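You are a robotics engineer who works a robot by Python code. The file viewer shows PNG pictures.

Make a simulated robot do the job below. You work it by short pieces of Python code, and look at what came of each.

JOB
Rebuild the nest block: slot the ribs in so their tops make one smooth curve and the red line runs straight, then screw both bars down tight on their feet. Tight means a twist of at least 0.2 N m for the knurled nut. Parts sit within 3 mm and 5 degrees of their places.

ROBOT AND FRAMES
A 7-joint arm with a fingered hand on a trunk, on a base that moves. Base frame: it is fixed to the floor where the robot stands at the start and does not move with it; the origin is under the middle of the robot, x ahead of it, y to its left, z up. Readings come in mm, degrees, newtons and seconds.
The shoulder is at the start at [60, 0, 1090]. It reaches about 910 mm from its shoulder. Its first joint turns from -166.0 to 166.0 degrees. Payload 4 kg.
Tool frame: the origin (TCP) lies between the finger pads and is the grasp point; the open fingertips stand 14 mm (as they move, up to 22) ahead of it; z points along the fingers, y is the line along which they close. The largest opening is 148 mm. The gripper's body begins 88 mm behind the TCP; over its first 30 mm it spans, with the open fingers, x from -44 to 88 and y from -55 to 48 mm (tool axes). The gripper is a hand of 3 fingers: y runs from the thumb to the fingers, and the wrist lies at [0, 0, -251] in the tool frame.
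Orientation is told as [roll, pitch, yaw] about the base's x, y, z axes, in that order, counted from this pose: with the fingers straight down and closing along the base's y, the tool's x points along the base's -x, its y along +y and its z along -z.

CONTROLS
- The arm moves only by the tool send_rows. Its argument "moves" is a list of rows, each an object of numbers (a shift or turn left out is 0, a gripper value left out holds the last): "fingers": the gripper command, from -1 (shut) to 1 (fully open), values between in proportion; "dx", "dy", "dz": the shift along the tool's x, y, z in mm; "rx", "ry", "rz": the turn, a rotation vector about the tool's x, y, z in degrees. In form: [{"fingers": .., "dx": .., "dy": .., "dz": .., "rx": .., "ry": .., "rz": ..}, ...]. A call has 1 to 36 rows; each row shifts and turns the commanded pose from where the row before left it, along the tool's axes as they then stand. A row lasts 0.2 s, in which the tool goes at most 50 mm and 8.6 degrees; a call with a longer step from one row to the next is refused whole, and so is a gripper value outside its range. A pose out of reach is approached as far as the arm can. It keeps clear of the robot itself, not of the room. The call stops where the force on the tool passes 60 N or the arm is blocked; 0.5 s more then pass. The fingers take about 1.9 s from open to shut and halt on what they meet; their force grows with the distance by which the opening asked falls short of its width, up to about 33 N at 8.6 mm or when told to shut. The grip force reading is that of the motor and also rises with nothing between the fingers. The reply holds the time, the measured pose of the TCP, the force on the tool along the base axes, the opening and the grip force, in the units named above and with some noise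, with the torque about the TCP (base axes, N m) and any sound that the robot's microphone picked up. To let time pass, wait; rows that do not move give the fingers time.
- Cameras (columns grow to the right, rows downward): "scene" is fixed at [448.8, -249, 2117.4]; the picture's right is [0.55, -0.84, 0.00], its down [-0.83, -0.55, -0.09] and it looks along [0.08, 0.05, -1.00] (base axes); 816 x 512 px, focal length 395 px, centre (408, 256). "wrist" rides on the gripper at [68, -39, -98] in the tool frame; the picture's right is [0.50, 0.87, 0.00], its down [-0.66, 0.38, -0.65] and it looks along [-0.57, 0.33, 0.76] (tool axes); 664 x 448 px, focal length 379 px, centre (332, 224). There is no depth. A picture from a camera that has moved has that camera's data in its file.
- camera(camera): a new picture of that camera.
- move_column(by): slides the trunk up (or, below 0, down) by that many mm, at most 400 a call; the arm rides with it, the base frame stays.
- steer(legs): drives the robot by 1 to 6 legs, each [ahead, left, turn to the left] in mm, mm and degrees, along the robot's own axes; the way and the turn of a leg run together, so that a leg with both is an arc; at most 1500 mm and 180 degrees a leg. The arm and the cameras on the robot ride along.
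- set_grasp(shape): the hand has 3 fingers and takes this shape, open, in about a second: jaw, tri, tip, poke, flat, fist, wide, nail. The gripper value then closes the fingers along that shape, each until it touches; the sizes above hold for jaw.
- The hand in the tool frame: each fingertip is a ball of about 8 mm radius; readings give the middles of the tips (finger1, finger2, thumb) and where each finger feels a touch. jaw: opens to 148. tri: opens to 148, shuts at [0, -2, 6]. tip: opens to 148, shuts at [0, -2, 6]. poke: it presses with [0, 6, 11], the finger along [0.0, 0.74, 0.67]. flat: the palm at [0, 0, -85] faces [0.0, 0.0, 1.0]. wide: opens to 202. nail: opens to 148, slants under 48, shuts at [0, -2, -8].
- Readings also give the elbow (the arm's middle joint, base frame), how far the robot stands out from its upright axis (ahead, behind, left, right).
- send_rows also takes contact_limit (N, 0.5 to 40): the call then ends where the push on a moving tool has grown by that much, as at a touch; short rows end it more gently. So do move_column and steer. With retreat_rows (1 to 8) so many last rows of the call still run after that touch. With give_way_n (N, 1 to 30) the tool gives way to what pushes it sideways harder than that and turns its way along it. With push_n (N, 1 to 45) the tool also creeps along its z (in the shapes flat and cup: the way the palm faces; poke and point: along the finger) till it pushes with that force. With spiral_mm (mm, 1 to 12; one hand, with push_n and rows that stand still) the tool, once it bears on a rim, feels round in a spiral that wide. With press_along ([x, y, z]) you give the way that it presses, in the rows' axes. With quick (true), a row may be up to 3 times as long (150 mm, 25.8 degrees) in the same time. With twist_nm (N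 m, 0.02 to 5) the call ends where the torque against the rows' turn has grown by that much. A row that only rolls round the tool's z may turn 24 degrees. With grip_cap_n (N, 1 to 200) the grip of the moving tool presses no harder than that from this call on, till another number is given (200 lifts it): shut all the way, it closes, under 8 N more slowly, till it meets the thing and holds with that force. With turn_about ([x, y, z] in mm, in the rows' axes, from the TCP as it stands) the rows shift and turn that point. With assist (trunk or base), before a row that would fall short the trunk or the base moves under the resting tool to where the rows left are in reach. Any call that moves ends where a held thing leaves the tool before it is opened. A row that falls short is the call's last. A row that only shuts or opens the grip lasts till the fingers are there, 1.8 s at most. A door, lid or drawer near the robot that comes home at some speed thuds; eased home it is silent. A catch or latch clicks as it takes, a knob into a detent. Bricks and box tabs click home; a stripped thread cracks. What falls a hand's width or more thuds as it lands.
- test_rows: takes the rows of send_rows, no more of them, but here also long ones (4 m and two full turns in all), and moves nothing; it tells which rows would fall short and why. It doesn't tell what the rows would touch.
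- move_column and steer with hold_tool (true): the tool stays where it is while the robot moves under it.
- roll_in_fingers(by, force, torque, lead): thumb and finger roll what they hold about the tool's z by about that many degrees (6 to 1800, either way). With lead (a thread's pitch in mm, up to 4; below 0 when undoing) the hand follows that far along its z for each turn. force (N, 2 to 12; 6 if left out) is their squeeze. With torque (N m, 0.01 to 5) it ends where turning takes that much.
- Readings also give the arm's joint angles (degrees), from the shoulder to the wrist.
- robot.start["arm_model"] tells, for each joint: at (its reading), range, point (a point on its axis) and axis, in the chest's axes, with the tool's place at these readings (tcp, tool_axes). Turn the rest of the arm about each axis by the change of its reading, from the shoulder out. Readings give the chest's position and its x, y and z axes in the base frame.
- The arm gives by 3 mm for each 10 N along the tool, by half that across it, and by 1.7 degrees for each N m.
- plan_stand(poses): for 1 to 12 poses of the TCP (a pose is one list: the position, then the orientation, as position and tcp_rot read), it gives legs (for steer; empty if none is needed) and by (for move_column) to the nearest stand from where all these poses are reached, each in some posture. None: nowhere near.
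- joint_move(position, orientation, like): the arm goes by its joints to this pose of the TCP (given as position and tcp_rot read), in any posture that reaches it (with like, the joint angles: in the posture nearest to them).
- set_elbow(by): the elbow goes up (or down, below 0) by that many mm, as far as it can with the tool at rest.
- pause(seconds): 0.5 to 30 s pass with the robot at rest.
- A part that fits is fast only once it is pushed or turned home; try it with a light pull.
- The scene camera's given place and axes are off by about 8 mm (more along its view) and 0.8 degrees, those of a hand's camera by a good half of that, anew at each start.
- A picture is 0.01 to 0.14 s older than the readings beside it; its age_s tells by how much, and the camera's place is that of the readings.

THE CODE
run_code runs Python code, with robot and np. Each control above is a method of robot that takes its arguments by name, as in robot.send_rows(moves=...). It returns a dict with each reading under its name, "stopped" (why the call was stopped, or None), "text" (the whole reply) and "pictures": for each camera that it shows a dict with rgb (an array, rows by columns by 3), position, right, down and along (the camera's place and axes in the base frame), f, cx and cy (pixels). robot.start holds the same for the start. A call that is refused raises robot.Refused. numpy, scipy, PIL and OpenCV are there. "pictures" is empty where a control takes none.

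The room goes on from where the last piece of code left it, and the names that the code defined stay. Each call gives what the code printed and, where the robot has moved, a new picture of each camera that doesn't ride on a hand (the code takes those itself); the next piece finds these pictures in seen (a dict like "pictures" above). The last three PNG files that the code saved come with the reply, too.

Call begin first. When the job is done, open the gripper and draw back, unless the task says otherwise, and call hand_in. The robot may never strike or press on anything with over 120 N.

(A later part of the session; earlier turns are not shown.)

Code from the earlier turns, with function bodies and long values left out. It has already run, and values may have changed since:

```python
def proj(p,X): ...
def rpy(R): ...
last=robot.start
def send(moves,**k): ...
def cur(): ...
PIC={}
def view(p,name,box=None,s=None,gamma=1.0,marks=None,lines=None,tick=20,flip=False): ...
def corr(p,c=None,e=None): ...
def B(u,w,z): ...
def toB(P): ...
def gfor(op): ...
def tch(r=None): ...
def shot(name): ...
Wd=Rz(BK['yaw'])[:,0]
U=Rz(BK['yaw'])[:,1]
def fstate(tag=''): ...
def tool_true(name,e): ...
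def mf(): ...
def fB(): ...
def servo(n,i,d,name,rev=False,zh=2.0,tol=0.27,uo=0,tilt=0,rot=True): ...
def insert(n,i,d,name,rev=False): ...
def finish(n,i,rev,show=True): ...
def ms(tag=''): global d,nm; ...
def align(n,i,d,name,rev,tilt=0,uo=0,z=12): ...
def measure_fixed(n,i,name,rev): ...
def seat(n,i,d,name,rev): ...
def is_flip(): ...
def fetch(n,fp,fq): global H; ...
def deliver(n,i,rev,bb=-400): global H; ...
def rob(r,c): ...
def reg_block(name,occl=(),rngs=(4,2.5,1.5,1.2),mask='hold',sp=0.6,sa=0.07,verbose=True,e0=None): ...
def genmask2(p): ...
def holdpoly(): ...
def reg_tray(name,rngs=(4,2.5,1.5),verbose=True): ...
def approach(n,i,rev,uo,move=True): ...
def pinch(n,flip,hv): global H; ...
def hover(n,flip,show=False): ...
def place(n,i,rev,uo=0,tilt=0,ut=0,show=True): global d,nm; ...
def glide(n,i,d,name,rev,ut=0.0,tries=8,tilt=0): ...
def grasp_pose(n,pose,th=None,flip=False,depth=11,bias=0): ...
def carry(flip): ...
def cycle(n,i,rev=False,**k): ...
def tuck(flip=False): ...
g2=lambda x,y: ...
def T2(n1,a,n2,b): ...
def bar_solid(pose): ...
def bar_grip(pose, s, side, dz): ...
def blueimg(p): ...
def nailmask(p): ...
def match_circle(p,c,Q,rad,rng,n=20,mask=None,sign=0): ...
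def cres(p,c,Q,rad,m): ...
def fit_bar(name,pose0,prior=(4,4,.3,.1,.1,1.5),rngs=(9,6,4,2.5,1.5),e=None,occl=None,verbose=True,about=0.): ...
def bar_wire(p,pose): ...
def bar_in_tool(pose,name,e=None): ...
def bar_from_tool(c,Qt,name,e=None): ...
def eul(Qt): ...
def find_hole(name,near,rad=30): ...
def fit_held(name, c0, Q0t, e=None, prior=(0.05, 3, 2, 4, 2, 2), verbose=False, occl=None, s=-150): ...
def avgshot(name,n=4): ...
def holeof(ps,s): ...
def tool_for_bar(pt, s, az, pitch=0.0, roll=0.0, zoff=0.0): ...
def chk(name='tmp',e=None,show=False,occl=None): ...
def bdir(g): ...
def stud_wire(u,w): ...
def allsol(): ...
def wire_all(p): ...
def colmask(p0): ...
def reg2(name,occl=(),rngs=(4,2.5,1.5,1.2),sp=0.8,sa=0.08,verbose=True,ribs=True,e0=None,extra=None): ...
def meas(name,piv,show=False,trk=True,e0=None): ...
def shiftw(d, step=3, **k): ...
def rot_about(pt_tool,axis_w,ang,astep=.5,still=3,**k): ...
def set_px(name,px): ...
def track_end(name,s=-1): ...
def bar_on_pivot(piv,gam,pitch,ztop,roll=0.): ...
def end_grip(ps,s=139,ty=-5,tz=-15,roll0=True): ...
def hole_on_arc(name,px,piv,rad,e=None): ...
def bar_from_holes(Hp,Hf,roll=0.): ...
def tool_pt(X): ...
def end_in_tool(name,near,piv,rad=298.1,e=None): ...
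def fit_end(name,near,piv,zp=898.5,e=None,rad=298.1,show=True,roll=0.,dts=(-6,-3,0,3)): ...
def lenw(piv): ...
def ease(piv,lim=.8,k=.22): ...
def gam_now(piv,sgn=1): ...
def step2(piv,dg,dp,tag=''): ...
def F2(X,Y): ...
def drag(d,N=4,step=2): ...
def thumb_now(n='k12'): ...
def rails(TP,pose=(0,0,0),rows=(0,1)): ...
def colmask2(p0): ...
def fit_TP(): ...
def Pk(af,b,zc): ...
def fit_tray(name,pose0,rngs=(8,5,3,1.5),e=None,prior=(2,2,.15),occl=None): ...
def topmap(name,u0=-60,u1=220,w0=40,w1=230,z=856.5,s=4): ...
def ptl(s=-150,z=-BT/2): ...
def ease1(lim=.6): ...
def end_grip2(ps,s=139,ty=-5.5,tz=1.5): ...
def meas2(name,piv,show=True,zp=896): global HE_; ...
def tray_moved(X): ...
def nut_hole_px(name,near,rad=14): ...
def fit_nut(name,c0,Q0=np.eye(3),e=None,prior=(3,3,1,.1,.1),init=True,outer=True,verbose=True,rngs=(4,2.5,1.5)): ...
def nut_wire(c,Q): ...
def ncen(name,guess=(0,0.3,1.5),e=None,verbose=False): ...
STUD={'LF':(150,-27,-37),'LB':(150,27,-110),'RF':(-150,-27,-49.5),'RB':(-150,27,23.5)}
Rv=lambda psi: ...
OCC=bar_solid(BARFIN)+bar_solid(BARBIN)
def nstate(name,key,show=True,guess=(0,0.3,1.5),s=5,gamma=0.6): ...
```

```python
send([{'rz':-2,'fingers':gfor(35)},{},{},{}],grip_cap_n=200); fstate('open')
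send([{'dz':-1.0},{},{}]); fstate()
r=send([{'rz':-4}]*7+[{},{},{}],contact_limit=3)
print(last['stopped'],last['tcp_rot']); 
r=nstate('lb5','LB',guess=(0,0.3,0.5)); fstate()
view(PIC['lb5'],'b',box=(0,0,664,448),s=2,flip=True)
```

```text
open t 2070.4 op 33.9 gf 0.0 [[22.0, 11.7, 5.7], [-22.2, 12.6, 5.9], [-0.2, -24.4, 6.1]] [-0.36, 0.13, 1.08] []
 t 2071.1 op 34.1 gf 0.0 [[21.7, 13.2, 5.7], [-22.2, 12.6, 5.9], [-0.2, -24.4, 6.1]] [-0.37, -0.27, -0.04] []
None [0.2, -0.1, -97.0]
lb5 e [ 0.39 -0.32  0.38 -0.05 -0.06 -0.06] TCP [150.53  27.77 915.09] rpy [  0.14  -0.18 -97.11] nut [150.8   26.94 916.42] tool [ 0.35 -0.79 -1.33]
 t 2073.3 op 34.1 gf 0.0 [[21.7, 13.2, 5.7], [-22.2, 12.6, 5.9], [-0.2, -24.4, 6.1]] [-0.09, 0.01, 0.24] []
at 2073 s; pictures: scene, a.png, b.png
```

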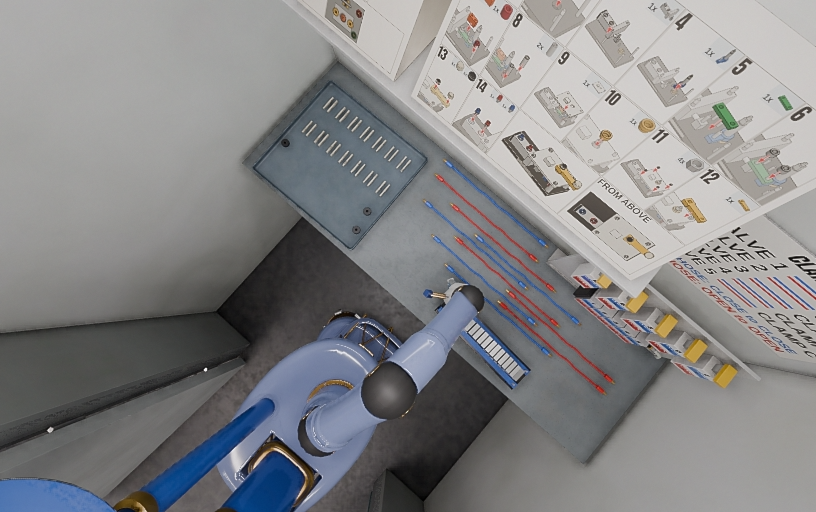

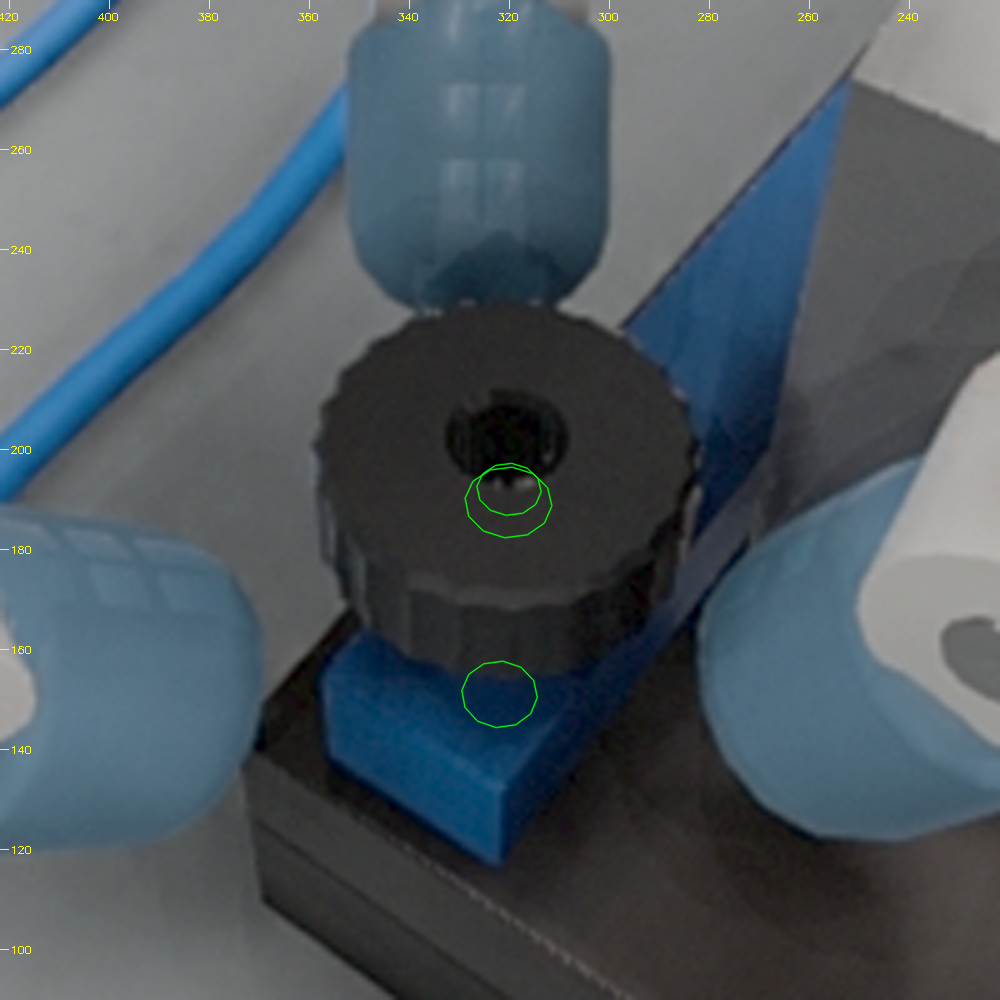

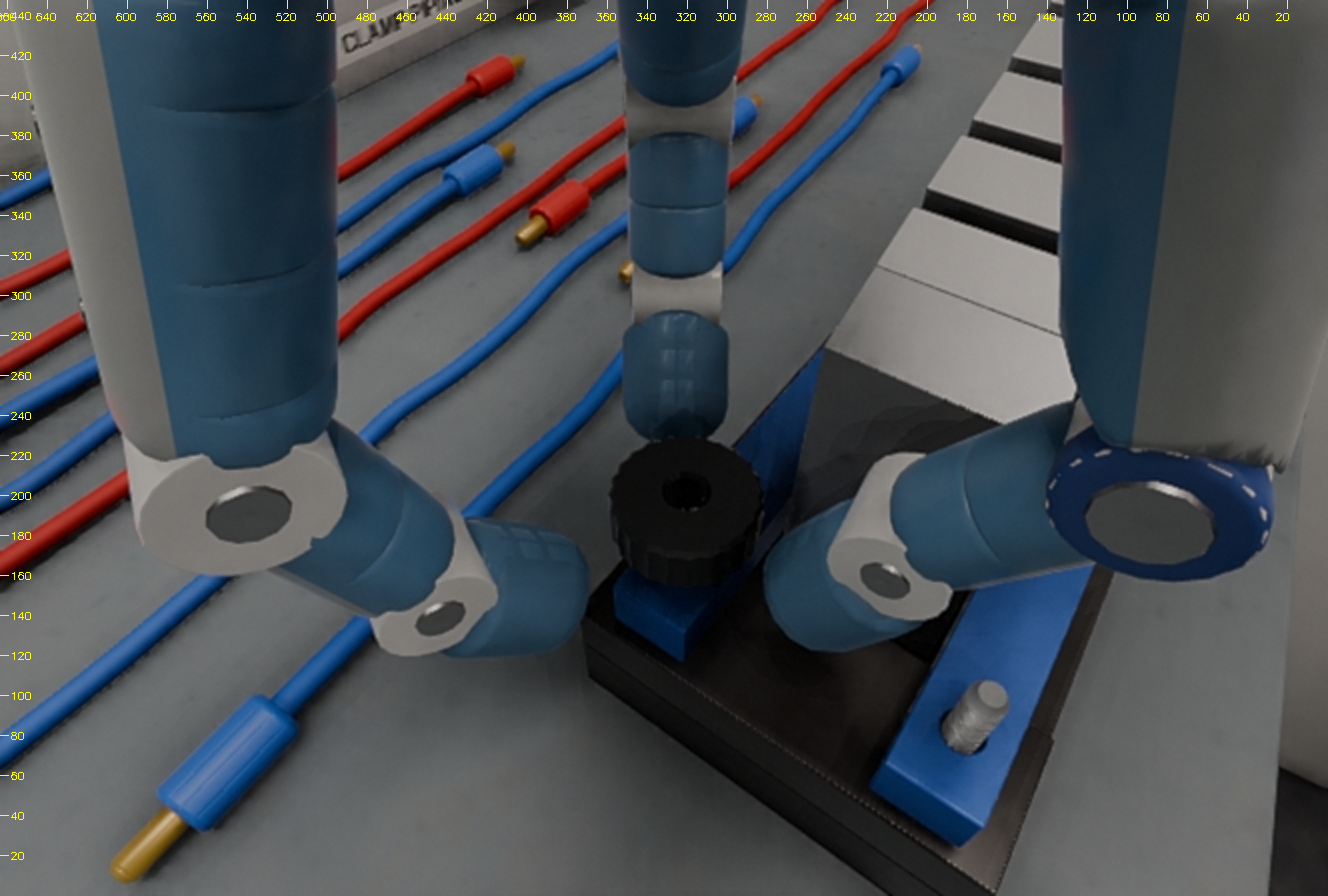

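```python
shiftw(-0.5*Wd-0.3*U+np.array([0,0,2.2]),step=3)
send([{'rz':-3},{'rz':-3},{},{}],contact_limit=3); print(last['stopped'],last['tcp_rot'],last['position'],tch())
def tq(): return last['torque']
def stroke1(push=1.3,op=25,sw=34,lead=0.0,tw=0.15):
    send([{'fingers':gfor(op)},{},{},{}]); a=(last['gripper_force'],mf(),len(tch()))
    send([{'dz':push},{'rz':sw/4,'dz':lead/4},{'rz':sw/4,'dz':lead/4},{'rz':sw/4,'dz':lead/4},{'rz':sw/4,'dz':lead/4},{},{},{}],twist_nm=tw)
    st=last['stopped']
    print('close',a,'| turn',st,last['position'],last['tcp_rot'][2],'F',mf(),'T',tq(),'gf',last['gripper_force'])
    if st: return st
    send([{'fingers':gfor(35)},{'dz':-push},{'rz':-sw/2},{'rz':-sw/2},{},{}])
    print('    back',last['position'],last['tcp_rot'][2],tch(),last['opening'])
for i in range(3):
    if stroke1(): break
r=nstate('lb6','LB',guess=(0,0.3,0.5)); fstate()
```

```text
None [0.1, -0.1, -91.0] [506.6, -383.5, 916.3] []
close (6.8, array([ 0.23, -0.04, -0.08]), 1) | turn None [505.7, -384.4, 918.1] -125.4 F [ 0.81 -0.79  2.1 ] T [0.02, -0.05, 0.06] gf 5.8
    back [506.6, -385.0, 918.0] -91.0 [] 33.3
close (8.0, array([-0.66, -0.03, -0.05]), 1) | turn None [506.4, -384.0, 918.1] -125.1 F [ 0.13 -0.68  1.03] T [0.05, -0.04, 0.02] gf 7.8
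    back [505.6, -384.2, 917.6] -90.7 [] 34.1
close (4.8, array([ 0.34,  0.19, -0.07]), 1) | turn None [506.2, -384.2, 916.8] -125.0 F [ 0.22 -0.32  1.3 ] T [0.0, 0.01, 0.03] gf 5.1
    back [506.6, -384.2, 918.1] -91.0 [] 34.3
lb6 e [ 0.91 -0.04  1.07 -0.04 -0.06 -0.03] TCP [149.66  27.1  918.24] rpy [  0.36  -0.28 -91.02] nut [141.19  29.06 915.43] tool [-8.68  0.14  2.85]
 t 2091.8 op 34.3 gf 0.0 [[22.2, 11.7, 6.2], [-22.1, 11.4, 5.4], [0.3, -25.3, 6.3]] [-0.16, -0.24, 0.12] []
at 2092 s; pictures: scene, a.png
```

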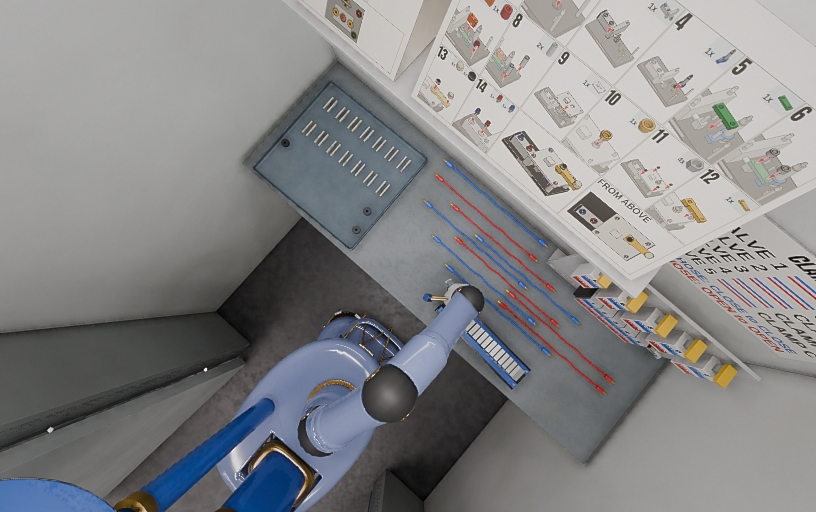

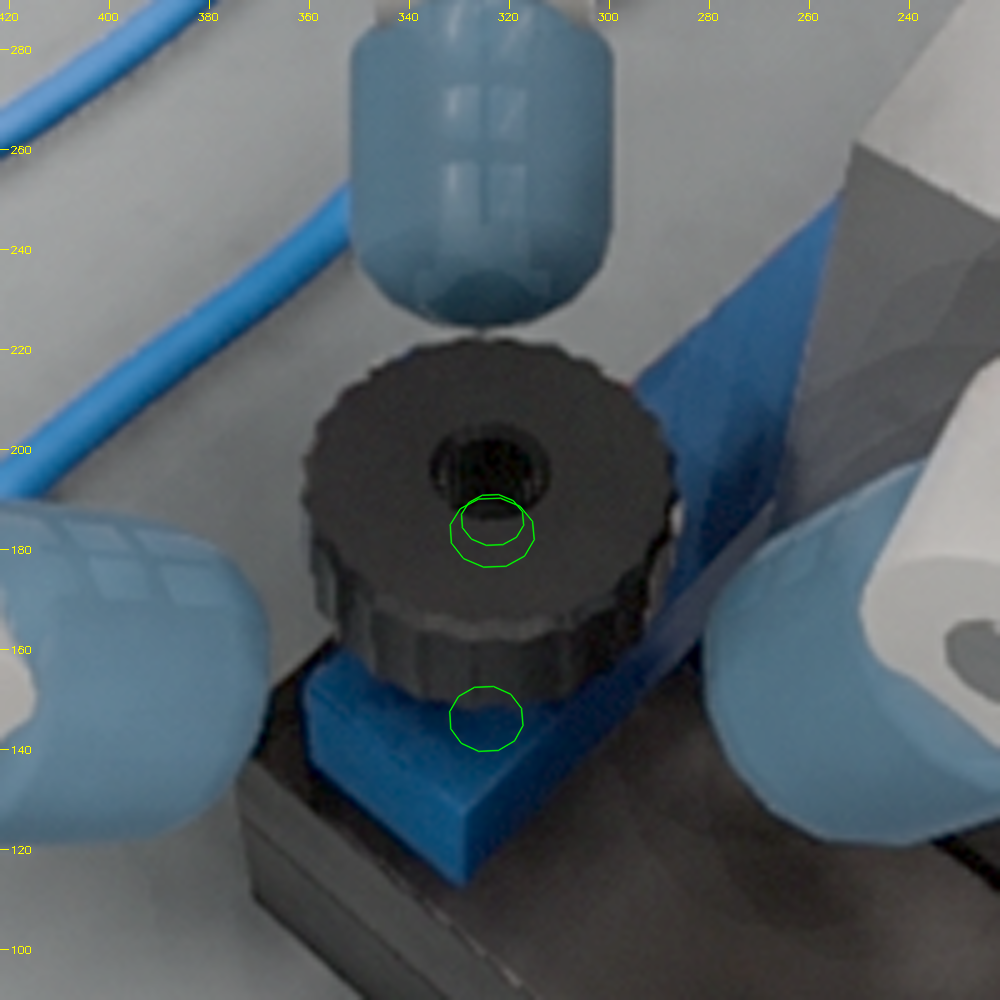

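```python
from scipy import ndimage as ndi
def hole_px(p,X,rad=9):
    g=np.asarray(p['rgb'],float).mean(2)
    uv=np.asarray(proj(p,X)).ravel()[:2]
    best=None
    # template: dark ellipse (r=4mm) vs ring (r 5..8) on the nut's top, shifted over the image
    a=np.linspace(0,2*np.pi,24,endpoint=False)
    def ring(r): return np.array([np.asarray(proj(p,X+r*np.array([np.cos(t),np.sin(t),0]))).ravel()[:2] for t in a])-uv
    I=np.vstack([ring(r) for r in (1.0,2.0,2.8,3.4)]); O=np.vstack([ring(r) for r in (4.6,5.2,6.0)])
    gs=ndi.gaussian_filter(g,0.6)
    def sc(d):
        q=uv+d
        i=ndi.map_coordinates(gs,[(q+I)[:,1],(q+I)[:,0]],order=1); o=ndi.map_coordinates(gs,[(q+O)[:,1],(q+O)[:,0]],order=1)
        mo=np.median(o)
        return (np.minimum(o,mo).mean()-np.minimum(i,mo).mean())/(mo+3)
    S=[(sc(np.array([dx,dy])),dx,dy) for dx in np.arange(-rad,rad+.1,1) for dy in np.arange(-rad,rad+.1,1)]
    s,dx,dy=max(S)
    S=[(sc(np.array([dx+a_,dy+b_])),dx+a_,dy+b_) for a_ in np.arange(-1,1.01,.2) for b_ in np.arange(-1,1.01,.2)]
    s,dx,dy=max(S)
    return uv+np.array([dx,dy]),s
def nutz(name,key,e,zg=915):
    u,w,_=STUD[key]
    pc=corr(PIC[name],None,e)
    q,s=hole_px(pc,B(u,w,zg))
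    zs=np.arange(zg-8,zg+8,0.05)
    d=[np.linalg.norm(np.asarray(proj(pc,B(u,w,z))).ravel()[:2]-q) for z in zs]
    i=int(np.argmin(d))
    return zs[i],d[i],q,s
EE={}
for n in ['lb3','lb4','lb5','lb6']:
    e,m=reg2(n,occl=OCC,rngs=(5,3,2,1.5,1.2),verbose=False); EE[n]=e
    print(n,nutz(n,'LB',e,916))
```

```text
lb3 (np.float64(915.749999999993), np.float64(1.1857096147101163), array([324.62, 200.05]), np.float64(0.6546815814132849))
lb4 (np.float64(915.5499999999931), np.float64(0.1777810661368237), array([324.64, 200.13]), np.float64(0.5795197256361382))
lb5 (np.float64(916.2999999999925), np.float64(0.6273904533007854), array([320.36, 202.09]), np.float64(0.647953297091139))
lb6 (np.float64(916.0999999999926), np.float64(0.19557612574347316), array([323.01, 195.26]), np.float64(0.6420716889409986))
at 2092 s; pictures: none, as the robot has not moved
```

```python
import time
def meas(name,key,zg,show=True,gamma=0.6):
    u,w,psi=STUD[key]
    shot(name)
    e,m=reg2(name,occl=OCC,rngs=(5,3,2,1.5,1.2),verbose=False); EE[name]=e
    Pt,Rt=tool_true(name,e)
    z,d,q,s=nutz(name,key,e,zg)
    print(name,'TCP',toB(Pt),'rpy',rpy(Rt),'nut top %.2f res %.2f score %.2f'%(z,d,s),'e',e[:3])
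    pc=corr(PIC[name],None,e)
    if show: view(pc,'a',box=(222,90,422,290),s=4,flip=True,gamma=gamma,lines=stud_wire(u,w))
    return toB(Pt),Rt,z
t0=time.time()
for i in range(11):
    if stroke1(push=1.8,op=24.5,lead=0.09): break
print(time.time()-t0)
r=meas('lb7','LB',915.3)
```

```text
close (0.1, array([-0.16, -0.27, -0.05]), 0) | turn None [504.7, -383.5, 916.3] -125.0 F [ 0.14 -0.17  0.08] T [-0.01, 0.01, 0.0] gf 0.0
    back [505.9, -384.7, 917.5] -90.8 [] 33.1
close (5.7, array([0.16, 0.09, 0.02]), 1) | turn None [505.8, -384.7, 916.5] -125.0 F [-0.5  -0.2   1.44] T [-0.02, 0.01, 0.06] gf 6.4
    back [506.3, -384.5, 917.0] -91.0 [] 33.7
close (2.7, array([-0.26,  0.16, -0.17]), 1) | turn None [505.5, -384.3, 916.1] -124.9 F [ 0.78 -1.    1.1 ] T [0.04, -0.01, 0.02] gf 4.5
    back [505.9, -385.5, 917.4] -91.0 [] 33.4
close (12.0, array([0.41, 0.06, 0.13]), 1) | turn None [506.1, -385.2, 916.9] -124.9 F [ 1.2  -2.21  0.29] T [0.0, -0.03, 0.0] gf 12.6
    back [506.1, -384.5, 918.5] -91.0 [] 34.1
close (5.1, array([0.02, 0.18, 0.11]), 1) | turn None [506.7, -384.2, 917.0] -125.0 F [-0.25  0.3   2.9 ] T [-0.02, 0.01, 0.0] gf 8.2
    back [507.9, -383.6, 917.1] -91.2 [] 33.9
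close (5.7, array([-0.27, -0.42, -0.01]), 1) | turn None [506.6, -384.5, 917.2] -125.2 F [ 0.1  -0.33  1.03] T [0.02, -0.01, 0.01] gf 5.6
    back [506.0, -384.1, 919.2] -91.1 [] 33.5
close (5.8, array([ 0.14, -0.44,  0.11]), 1) | turn None [507.0, -383.6, 917.4] -125.2 F [0.14 0.32 3.46] T [-0.01, -0.01, 0.05] gf 9.5
    back [505.3, -383.9, 916.4] -91.1 [] 34.8
close (3.8, array([-0.55,  0.11,  0.22]), 1) | turn None [506.2, -383.3, 916.3] -125.1 F [ 0.37 -1.01  0.28] T [0.0, 0.01, 0.02] gf 4.7
    back [506.9, -384.1, 917.4] -91.0 [] 34.0
close (7.1, array([ 0.21, -0.4 ,  0.07]), 1) | turn None [506.9, -384.9, 916.2] -125.2 F [-0.86 -1.37  1.79] T [-0.02, 0.05, 0.08] gf 7.1
    back [506.1, -385.0, 918.6] -91.1 [] 33.5
close (5.4, array([ 0.16, -0.23,  0.  ]), 1) | turn None [504.3, -384.8, 916.0] -125.2 F [ 0.7  -0.12  3.06] T [0.02, 0.0, 0.03] gf 7.7
    back [506.9, -384.5, 917.8] -91.0 [] 35.2
close (0.0, array([-0.32, -0.05, -0.05]), 0) | turn None [506.7, -384.3, 915.8] -125.0 F [ 0.02 -0.01  0.31] T [0.02, -0.01, -0.03] gf 0.0
    back [506.2, -384.1, 917.4] -91.1 [] 34.3
98.49973011016846
lb7 TCP [149.43  26.59 917.98] rpy [  0.24  -0.04 -91.1 ] nut top 915.50 res 0.21 score 0.64 e [ 0.75 -0.01  0.77]
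at 2150 s; pictures: scene, a.png
```

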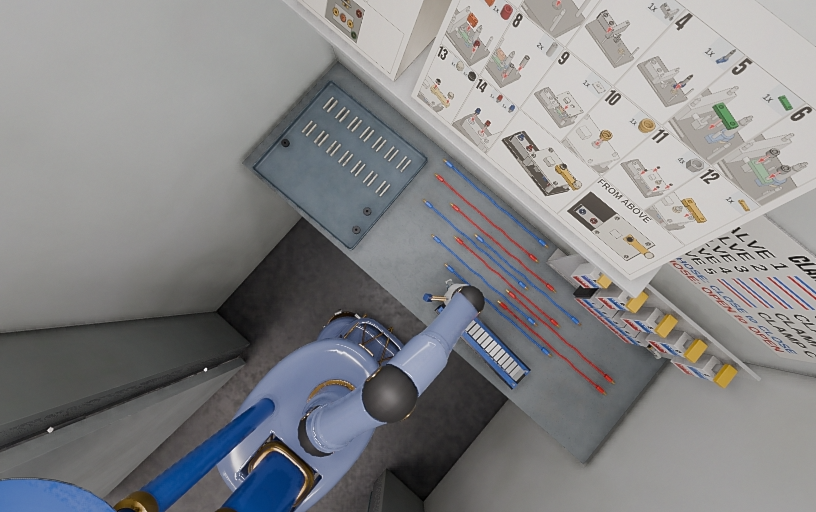

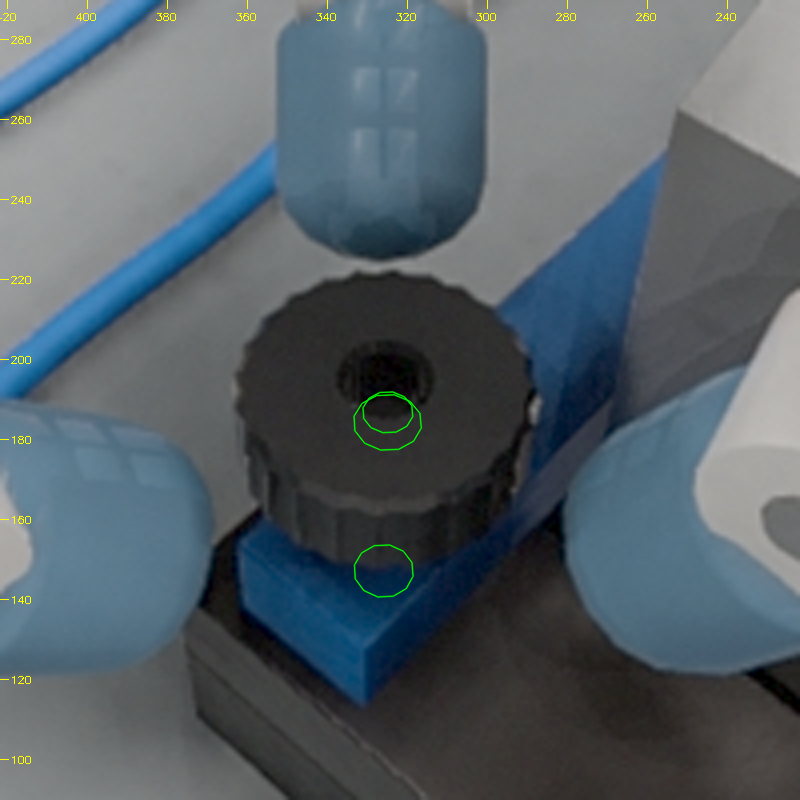

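```python
shiftw(0.5*U+0.3*Wd+np.array([0,0,-1.5]),step=3)
send([{'fingers':-1},{},{},{}],grip_cap_n=10); fstate('closed')
send([{'dz':-1.5},{},{},{}]); fstate('pull')
send([{'dz':1.5},{},{},{}]); fstate('back')
send([{'rz':8.5}]*4+[{},{},{}],twist_nm=0.15); print(last['stopped'],last['tcp_rot'],tq()); fstate('turned')
send([{'fingers':gfor(35)},{'rz':-17},{'rz':-17},{},{}]); fstate('ret')
```

```text
closed t 2153.7 op 23.0 gf 9.9 [[15.5, 9.3, 5.5], [-15.8, 9.0, 5.1], [0.2, -16.6, 5.8]] [0.01, -0.04, -0.09] ['touch: [[10.6, 6.0, 4.7], [-11.8, 5.3, 4.6], [-0.3, -13.3, 5.7]]']
pull t 2154.5 op 22.8 gf 9.8 [[15.5, 9.3, 5.5], [-15.8, 9.0, 5.1], [0.0, -19.0, 3.8]] [-0.31, 0.09, -2.41] ['touch: [[10.4, 5.9, 5.2], [-10.9, 5.8, 5.4], [-0.9, -12.4, 5.1]]']
back t 2155.4 op 22.8 gf 10.0 [[16.3, 9.8, 5.2], [-15.8, 9.0, 5.1], [0.5, -18.1, 5.4]] [0.04, 1.58, 0.05] ['touch: [[11.2, 5.9, 4.7], [-11.1, 7.0, 5.7], [0.1, -13.2, 5.1]]']
None [0.3, -0.1, -125.0] [0.02, 0.01, 0.01]
turned t 2156.9 op 21.9 gf 9.6 [[15.8, 8.9, 5.9], [-16.3, 8.2, 5.7], [0.5, -18.1, 5.4]] [-2.44, -0.65, 0.1] ['touch: [[10.1, 5.9, 6.0], [-10.9, 6.1, 5.7], [-0.3, -13.1, 5.0]]']
ret t 2159.3 op 33.7 gf 0.0 [[22.6, 11.3, 6.5], [-22.3, 12.9, 5.2], [0.1, -25.5, 6.4]] [-0.39, -0.14, -0.05] []
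at 2159 s; pictures: scene
```

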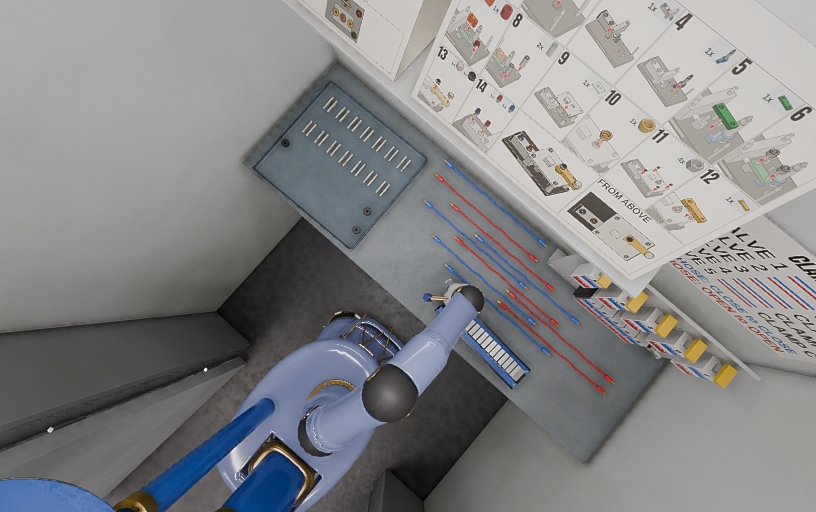

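```python
def stroke2(sw=34,tw=0.1,cap=10,push=0.0,verbose=False):
    send([{'fingers':-1},{}],grip_cap_n=cap)
    if len(tch())==0 or last['gripper_force']<cap*0.6:
        send([{},{},{}])
    a=(last['gripper_force'],len(tch()))
    y0=last['tcp_rot'][2]
    send(([{'dz':push}] if push else [])+[{'rz':sw/4}]*4+[{},{}],twist_nm=tw)
    st=last['stopped']; Tz=last['torque'][2]
    dy=(y0-last['tcp_rot'][2]+180)%360-180
    if verbose or st or abs(Tz)>0.08: print('  grip',a,'turn %.1f'%dy,st,'F',last['force'],'T',tq(),'gf',last['gripper_force'])
    if st or Tz>0.1: return st or 'torque'
    send([{'fingers':gfor(35)},{'dz':-push},{'rz':-sw/2},{'rz':-sw/2},{}])
    if tch(): print('   touch after return',tch())
def recenter(key,name,zg,yaw0,zt=1.2,show=False):
    u,w,_=STUD[key]
    b,Rt,z=meas(name,key,zg,show)
    d=(u-b[0])*U+(w-b[1])*Wd+np.array([0,0,z+zt-b[2]])
    dy=(rpy(Rt)[2]-yaw0+180)%360-180
    assert np.linalg.norm(d)<5 and abs(dy)<8,(d,dy)
    if np.linalg.norm(d)>0.45 or abs(dy)>0.6:
        dt=Rt.T@d
        send([{'dx':dt[0],'dy':dt[1],'dz':dt[2],'rz':dy},{}])
    return z
NS={'LB':14.5}
def rundown(key,zg,yaw0,nb=3,ns=8,sw=34):
    for b in range(nb):
        for i in range(ns):
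            st=stroke2(sw,verbose=(i==0)); NS[key]=NS.get(key,0)+1
            if st: print('stopped after',NS[key],st); return zg,st
        zg=recenter(key,key+'_%d'%NS[key],zg-ns*sw/360,yaw0,show=(b==nb-1))
    return zg,None
t0=time.time()
zg,st=rundown('LB',915.4,-91,nb=2)
print(time.time()-t0)
```

```text
grip (7.3, 1) turn 34.1 None F [-1.7, -1.7, 1.9] T [-0.03, -0.01, 0.03] gf 6.6
LB_22 TCP [149.42  27.21 917.48] rpy [  0.2   -0.12 -91.  ] nut top 914.84 res 0.81 score 0.61 e [ 0.3   0.01 -0.1 ]
  grip (6.9, 1) turn 34.0 None F [1.4, -1.6, 1.2] T [-0.03, 0.0, -0.01] gf 10.0
LB_30 TCP [150.45  26.89 916.45] rpy [  0.21  -0.39 -90.89] nut top 914.39 res 0.82 score 0.55 e [ 0.5  -0.43  1.05]
149.35002732276917
at 2240 s; pictures: scene, a.png
```

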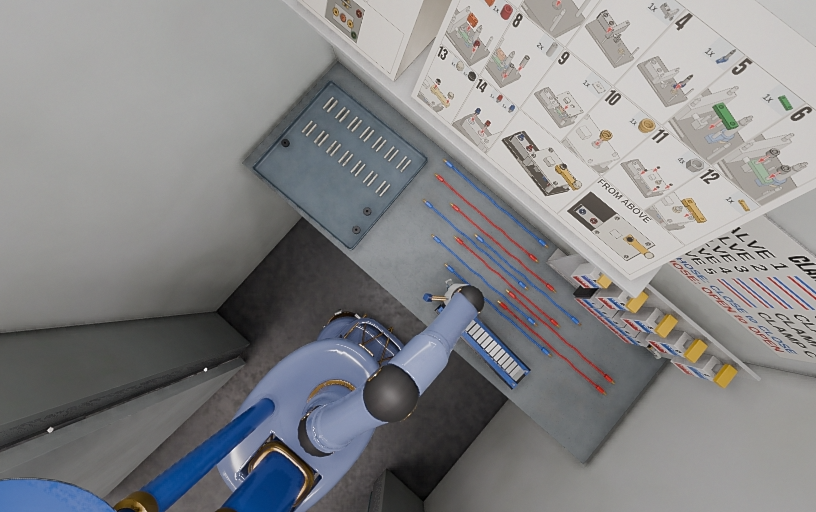

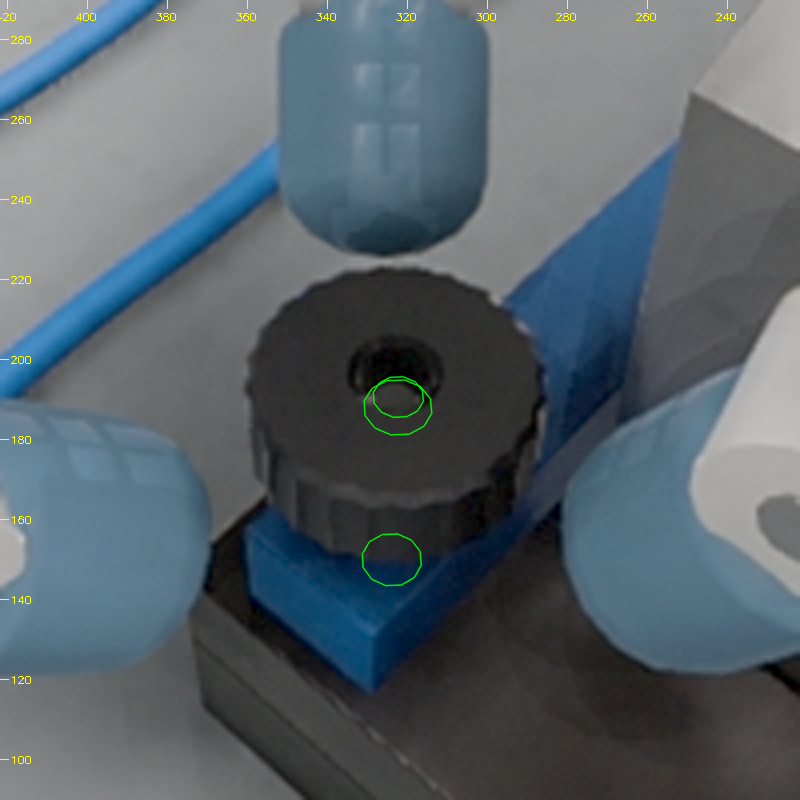

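```python
def projn(p,X):
    X=np.atleast_2d(X); d=X-np.asarray(p['position'])
    z=d@np.asarray(p['along'])
    return np.stack([p['cx']+p['f']*(d@np.asarray(p['right']))/z,p['cy']+p['f']*(d@np.asarray(p['down']))/z],1)
print(projn(PIC['lb6'],B(150,27,915)),proj(PIC['lb6'],B(150,27,915)))
def nutz(name,key,e,zg=915,rr=2.5):
    u,w,_=STUD[key]
    pc=corr(PIC[name],None,e)
    g=ndi.gaussian_filter(np.log(np.asarray(pc['rgb'],float).max(2)+12),0.6)
    c=B(u,w,zg); v=c-np.asarray(pc['position']); a0=np.arctan2(v[1],v[0])
    a=a0+np.radians(np.arange(-85,86,3.)); D=np.stack([np.cos(a),np.sin(a),0*a],1)
    side=np.array([-np.sin(a0),np.cos(a0),0])
    def samp(X):
        q=projn(pc,X); return ndi.map_coordinates(g,[q[:,1],q[:,0]],order=1)
    best=[]
    for dz in np.arange(-rr,rr+.01,0.1):
        for ds in np.arange(-1.5,1.51,0.15):
            cc=c+np.array([0,0,dz])+ds*side
            best.append((np.clip(samp(cc+12.9*D)-samp(cc+11.7*D),-0.1,0.8).mean(),dz,ds))
    s,dz,ds=max(best)
    return zg+dz,ds,None,s
for n in ['lb5','lb6','lb7','LB_22','LB_30']:
    print(n,nutz(n,'LB',EE[n],915))
```

```text
[[332.64 206.1 ]] [332.64 206.1 ]
lb5 (np.float64(915.8), np.float64(-8.881784197001252e-16), None, np.float64(0.6074034326675448))
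lb6 (np.float64(915.6), np.float64(-8.881784197001252e-16), None, np.float64(0.78351294499822))
lb7 (np.float64(915.1), np.float64(-8.881784197001252e-16), None, np.float64(0.7885538993706233))
LB_22 (np.float64(914.3), np.float64(0.14999999999999902), None, np.float64(0.7843523133933662))
LB_30 (np.float64(913.5), np.float64(0.14999999999999902), None, np.float64(0.7820618200310014))
at 2240 s; pictures: none, as the robot has not moved
```

```python
t0=time.time()
zg,st=rundown('LB',913.5,-91,nb=4)
print(time.time()-t0,zg,st); print(last['text'])
```

```text
grip (7.2, 1) turn 34.3 None F [-2.4, -1.6, 0.2] T [-0.01, 0.05, 0.05] gf 9.9
LB_38 TCP [150.02  28.08 916.35] rpy [  0.19  -0.23 -91.28] nut top 912.84 res 0.15 score 0.77 e [ 0.45 -0.53  0.35]
  grip (10.3, 1) turn 34.1 None F [0.7, -0.1, 3.0] T [0.01, 0.0, 0.0] gf 10.2
LB_46 TCP [150.38  26.52 911.96] rpy [  0.21  -0.05 -91.09] nut top 911.79 res -0.00 score 0.66 e [ 1.25 -0.25  0.36]
  grip (6.6, 1) turn 33.5 None F [-1.7, 2.6, -0.9] T [0.03, 0.06, 0.02] gf 10.0
  grip (9.8, 1) turn 33.8 None F [-0.6, -0.7, -0.9] T [0.05, 0.02, 0.09] gf 9.7
  grip (7.1, 1) turn 27.4 stopped in row 4: the torque grew by the amount asked; the commanded pose is now the measured one F [-1.1, -1.0, 0.4] T [-0.02, 0.03, 0.06] gf 9.7
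stopped after 53.5 stopped in row 4: the torque grew by the amount asked; the commanded pose is now the measured one
233.8780734539032 911.7888888888889 stopped in row 4: the torque grew by the amount asked; the commanded pose is now the measured one
t: 2356.0
position: [505.3, -384.9, 911.7]
tcp_rot: [0.0, 0.0, -118.2]
force: [-1.1, -1.0, 0.4]
torque: [-0.02, 0.03, 0.06]
opening: 21.5
gripper_force: 9.7
shape: tip
fingertips: [[17.1, 7.5, 5.5], [-14.7, 10.6, 5.9], [-0.2, -17.1, 5.9]]
touch: [[12.4, 6.0, 5.9], [-11.8, 5.8, 6.3], [1.3, -11.7, 6.6]]
joint angles: [4.8, 36.2, -5.4, 105.0, 5.1, 39.1, 7.8]
elbow: [289.0, -306.2, 1389.9]
joints allow a turn about the tool's z of: [210.0, -230.0]
trunk travel left (down, up): [-576.0, 14.0]
robot x, y, heading: [6.9, -249.2, -7.3]
stands out: [567.0, 329.0, 309.0, 323.0]
chest position: [4.6, -248.7, 1140.3]
chest axes: [[0.9921, -0.1252, 0.0], [0.1252, 0.9921, -0.0001], [0.0, 0.0001, 1.0]]
stopped in row 4: the torque grew by the amount asked; the commanded pose is now the measured one
at 2356 s; pictures: scene
```

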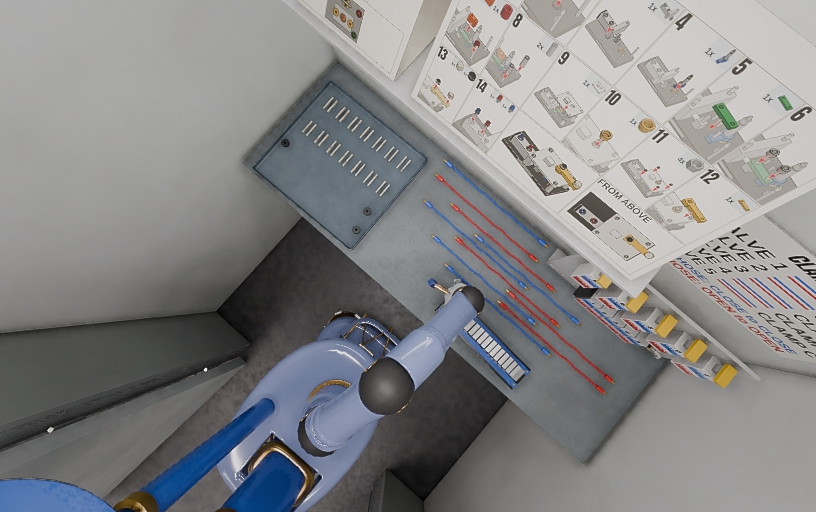

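```python
def back_to(yaw0):
    send([{'fingers':gfor(35)},{},{}])
    if tch(): send([{},{},{}])
    dy=(last['tcp_rot'][2]-yaw0+180)%360-180
    n=max(1,int(np.ceil(abs(dy)/17)))
    send([{'rz':dy/n}]*n+[{},{}])
back_to(-91)
zg=recenter('LB','LB_s',911.2,-91,show=True)
def mT(n=4):
    v=[]
    for i in range(n):
        send([{}]); v.append(last['torque'])
    return np.mean(v,0)
print('T free',mT())
send([{'fingers':-1},{},{},{}],grip_cap_n=15); fstate('closed'); print('T0',mT())
for i in range(8):
    send([{'rz':2},{'rz':2},{},{}],twist_nm=0.2)
    T_=mT(3); print(last['tcp_rot'][2],T_,last['gripper_force'],last['fingertips'],last['stopped'])
    if T_[2]>0.22: break
```

```text
LB_s TCP [149.36  25.96 912.18] rpy [ -0.09  -0.   -90.95] nut top 911.10 res -0.00 score 0.64 e [ 0.91 -0.91  0.24]
T free [ 0.   -0.01  0.01]
closed t 2361.7 op 21.4 gf 10.2 [[15.9, 7.7, 5.6], [-15.1, 10.1, 6.4], [-0.1, -17.6, 6.1]] [-0.23, -0.26, 0.36] ['touch: [[11.2, 7.2, 4.2], [-10.7, 5.8, 5.4], [1.2, -13.3, 6.1]]']
T0 [-0.04 -0.    0.05]
-94.7 [0.   0.03 0.11] 15.4 [[16.8, 8.3, 5.1], [-14.9, 10.1, 6.1], [-0.1, -17.6, 6.1]] None
-98.7 [-0.01  0.03  0.1 ] 14.5 [[14.7, 8.9, 5.4], [-16.1, 8.6, 6.3], [-0.1, -17.6, 6.1]] None
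-103.0 [-0.01  0.02  0.05] 14.3 [[15.3, 9.2, 5.4], [-16.2, 6.7, 6.9], [-0.1, -17.6, 6.1]] None
-107.1 [-0.    0.01  0.04] 14.8 [[16.1, 8.3, 5.3], [-15.8, 8.5, 5.9], [-0.1, -17.6, 6.1]] None
-110.9 [-0.02  0.    0.08] 15.0 [[16.3, 8.1, 4.3], [-14.8, 8.7, 6.5], [-0.1, -17.6, 6.1]] None
-115.0 [-0.01  0.04  0.14] 14.9 [[16.3, 8.1, 4.3], [-14.7, 9.3, 5.5], [-0.1, -17.6, 6.1]] None
-118.8 [-0.03  0.    0.14] 14.7 [[14.9, 9.1, 5.5], [-14.7, 9.3, 5.5], [-0.3, -18.3, 5.2]] None
-122.8 [-0.01 -0.01  0.14] 15.3 [[15.8, 9.5, 5.0], [-14.7, 9.3, 5.5], [-0.3, -18.3, 5.2]] None
at 2379 s; pictures: scene, a.png
```

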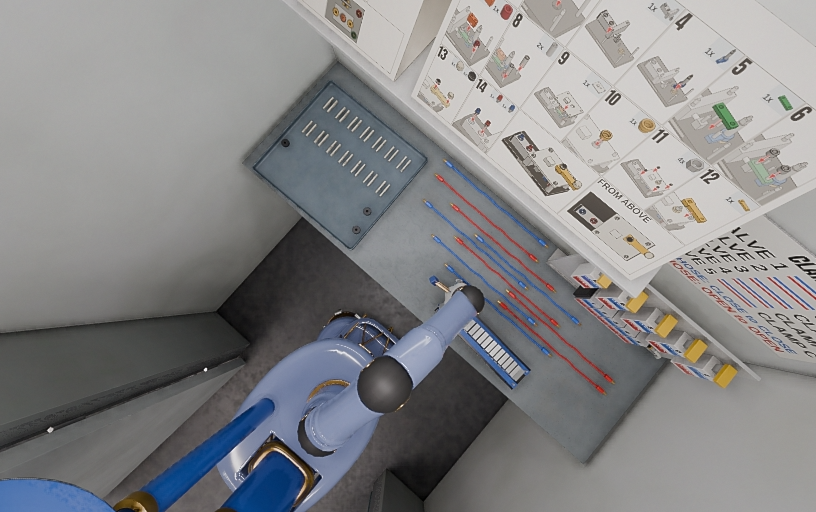

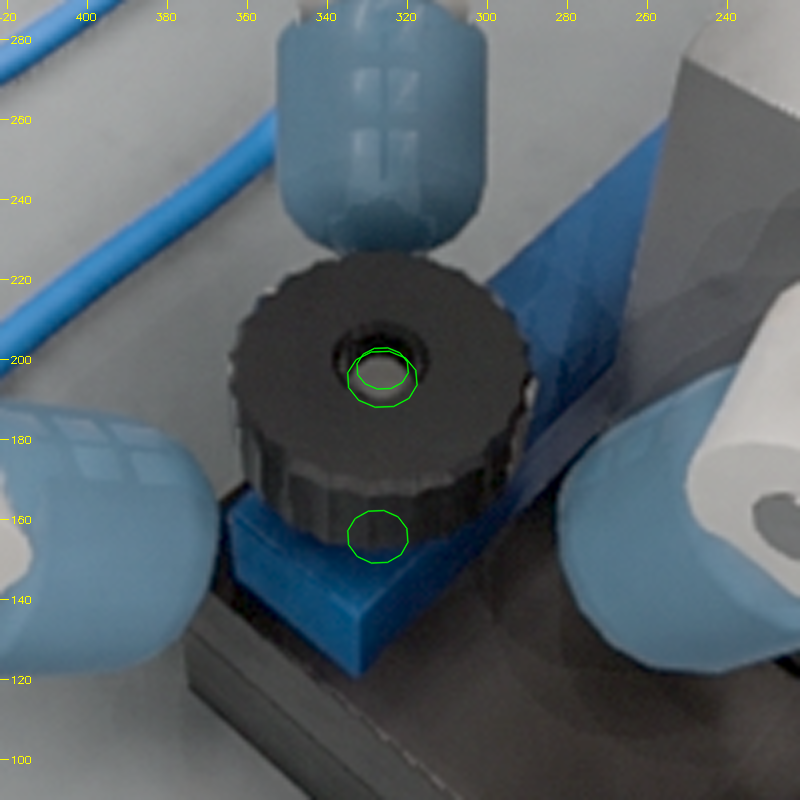

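```python
from PIL import Image
def strip(names,fn='a',box=(284,145,364,230),s=4,gamma=0.5,cols=4):
    ims=[]
    for n in names:
        im=np.asarray(PIC[n]['rgb'])[box[1]:box[3],box[0]:box[2]][::-1,::-1].astype(float)/255
        im=(np.clip(im*1.3,0,1)**gamma*255).astype(np.uint8)
        ims.append(np.asarray(Image.fromarray(im).resize((im.shape[1]*s,im.shape[0]*s),Image.BICUBIC)))
    while len(ims)%cols: ims.append(ims[0]*0)
    Image.fromarray(np.vstack([np.hstack(ims[i:i+cols]) for i in range(0,len(ims),cols)])).save(fn+'.png')
back_to(-91)
send([{'fingers':-1},{},{},{},{},{}],grip_cap_n=25); fstate('closed'); print('T0',mT())
names=['t0']; shot('t0')
for i in range(7):
    send([{'rz':2},{'rz':2},{},{}],twist_nm=0.25)
    T_=mT(3); print(last['tcp_rot'][2],T_,last['gripper_force'],last['fingertips'],last['stopped'])
    names.append('t%d'%(i+1)); shot(names[-1])
    if T_[2]>0.27: break
strip(names)
```

```text
closed t 2384.0 op 22.5 gf 17.8 [[15.2, 9.2, 5.4], [-14.6, 9.5, 4.8], [0.2, -17.3, 4.5]] [-0.11, 0.22, 0.09] ['touch: [[10.9, 5.9, 5.1], [-10.6, 5.8, 4.5], [-0.7, -12.5, 4.8]]']
T0 [ 0.  0. -0.]
-94.9 [0.   0.02 0.13] 24.7 [[14.7, 8.4, 4.8], [-14.5, 10.2, 5.2], [0.2, -17.3, 4.5]] None
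-98.5 [-0.    0.05  0.16] 24.8 [[14.7, 8.4, 4.8], [-14.5, 10.2, 5.2], [0.2, -17.3, 4.5]] None
-102.5 [-0.02 -0.01  0.17] 25.1 [[15.7, 9.3, 5.7], [-15.9, 9.2, 5.1], [0.4, -18.1, 4.7]] None
-106.5 [-0.01  0.01  0.17] 25.4 [[14.3, 7.5, 4.9], [-15.0, 8.0, 4.4], [0.4, -18.1, 4.7]] None
-110.5 [-0.01  0.04  0.2 ] 25.5 [[14.3, 7.5, 4.9], [-15.0, 8.0, 4.4], [0.4, -18.1, 4.7]] None
-114.2 [-0.01 -0.01  0.19] 25.2 [[14.3, 7.5, 4.9], [-15.0, 8.0, 4.4], [0.4, -18.1, 4.7]] None
-118.5 [-0.01 -0.    0.23] 25.0 [[14.3, 7.5, 4.9], [-15.0, 8.0, 4.4], [0.4, -18.1, 4.7]] None
at 2399 s; pictures: scene, a.png
```

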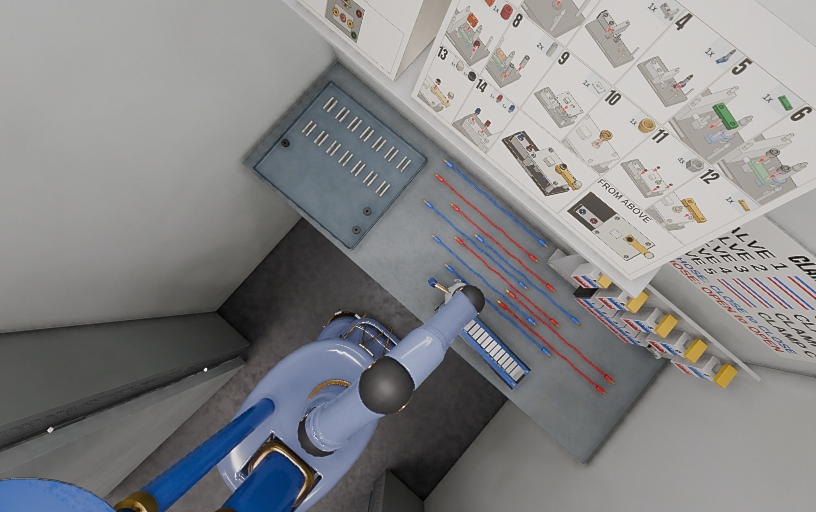

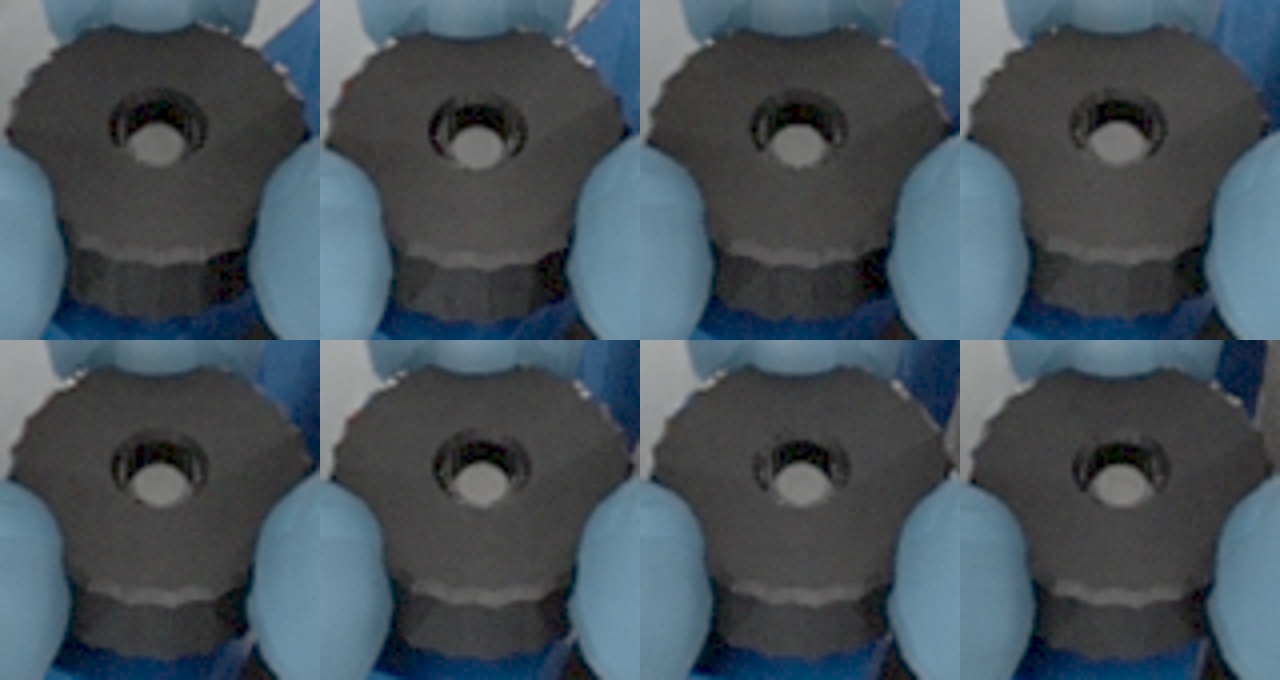

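```python
def tighten(yaw0,goal=0.31,cap=30,maxang=32,tag='t',step=4):
    back_to(yaw0)
    Tf=mT(5)
    send([{'fingers':-1},{},{},{},{},{},{},{}],grip_cap_n=cap); fstate('closed'); print('Tfree',Tf,'T0',mT())
    names=[tag+'0']; shot(names[0]); T_=None
    for i in range(int(maxang/step)):
        r=send([{'rz':step/2},{'rz':step/2},{},{}],twist_nm=0.3); st=last['stopped']; sd=last.get('sound')
        T_=mT(4)-Tf; print(last['tcp_rot'][2],T_,last['gripper_force'],last['force'],st,sd or '')
        names.append(tag+'%d'%(i+1)); shot(names[-1])
        if T_[2]>goal: break
    strip(names[:1]+names[1:][-7:])
    return T_[2]
print(tighten(-91))
print(last.keys())
```

```text
closed t 2405.6 op 21.1 gf 29.9 [[15.8, 8.2, 4.9], [-13.8, 9.1, 5.4], [-0.4, -17.2, 5.0]] [-0.99, -0.12, 0.19] ['touch: [[11.2, 6.9, 5.6], [-9.5, 6.0, 5.4], [0.2, -12.7, 5.1]]']
Tfree [ 0.   -0.01 -0.  ] T0 [0.01 0.01 0.1 ]
-94.4 [-0.01  0.02  0.2 ] 29.9 [-0.4, 0.1, -0.8] None 
-98.5 [-0.01  0.03  0.23] 30.4 [0.5, -1.7, 0.1] None 
-102.5 [-0.02  0.03  0.25] 30.5 [-1.3, -0.4, -0.1] None 
-106.4 [0.   0.01 0.23] 30.2 [0.4, -0.8, -0.5] None 
-110.5 [0.02 0.01 0.28] 30.2 [2.4, 0.9, -0.8] None 
-114.2 [-0.01  0.03  0.28] 29.3 [-0.1, -1.0, 0.9] None 
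-118.4 [-0.02  0.04  0.29] 30.1 [-1.8, -0.9, -0.2] None 
-122.4 [-0.01  0.04  0.29] 29.7 [-0.9, 1.2, -0.4] None 
0.2945
dict_keys(['stopped', 'text', 't', 'position', 'tcp_rot', 'force', 'mean force', 'torque', 'opening', 'gripper_force', 'shape', 'fingertips', 'touch', 'joint angles', 'elbow', "joints allow a turn about the tool's z of", 'trunk travel left (down, up)', 'robot x, y, heading', 'stands out', 'chest position', 'chest axes', 'pictures'])
at 2424 s; pictures: scene, a.png
```

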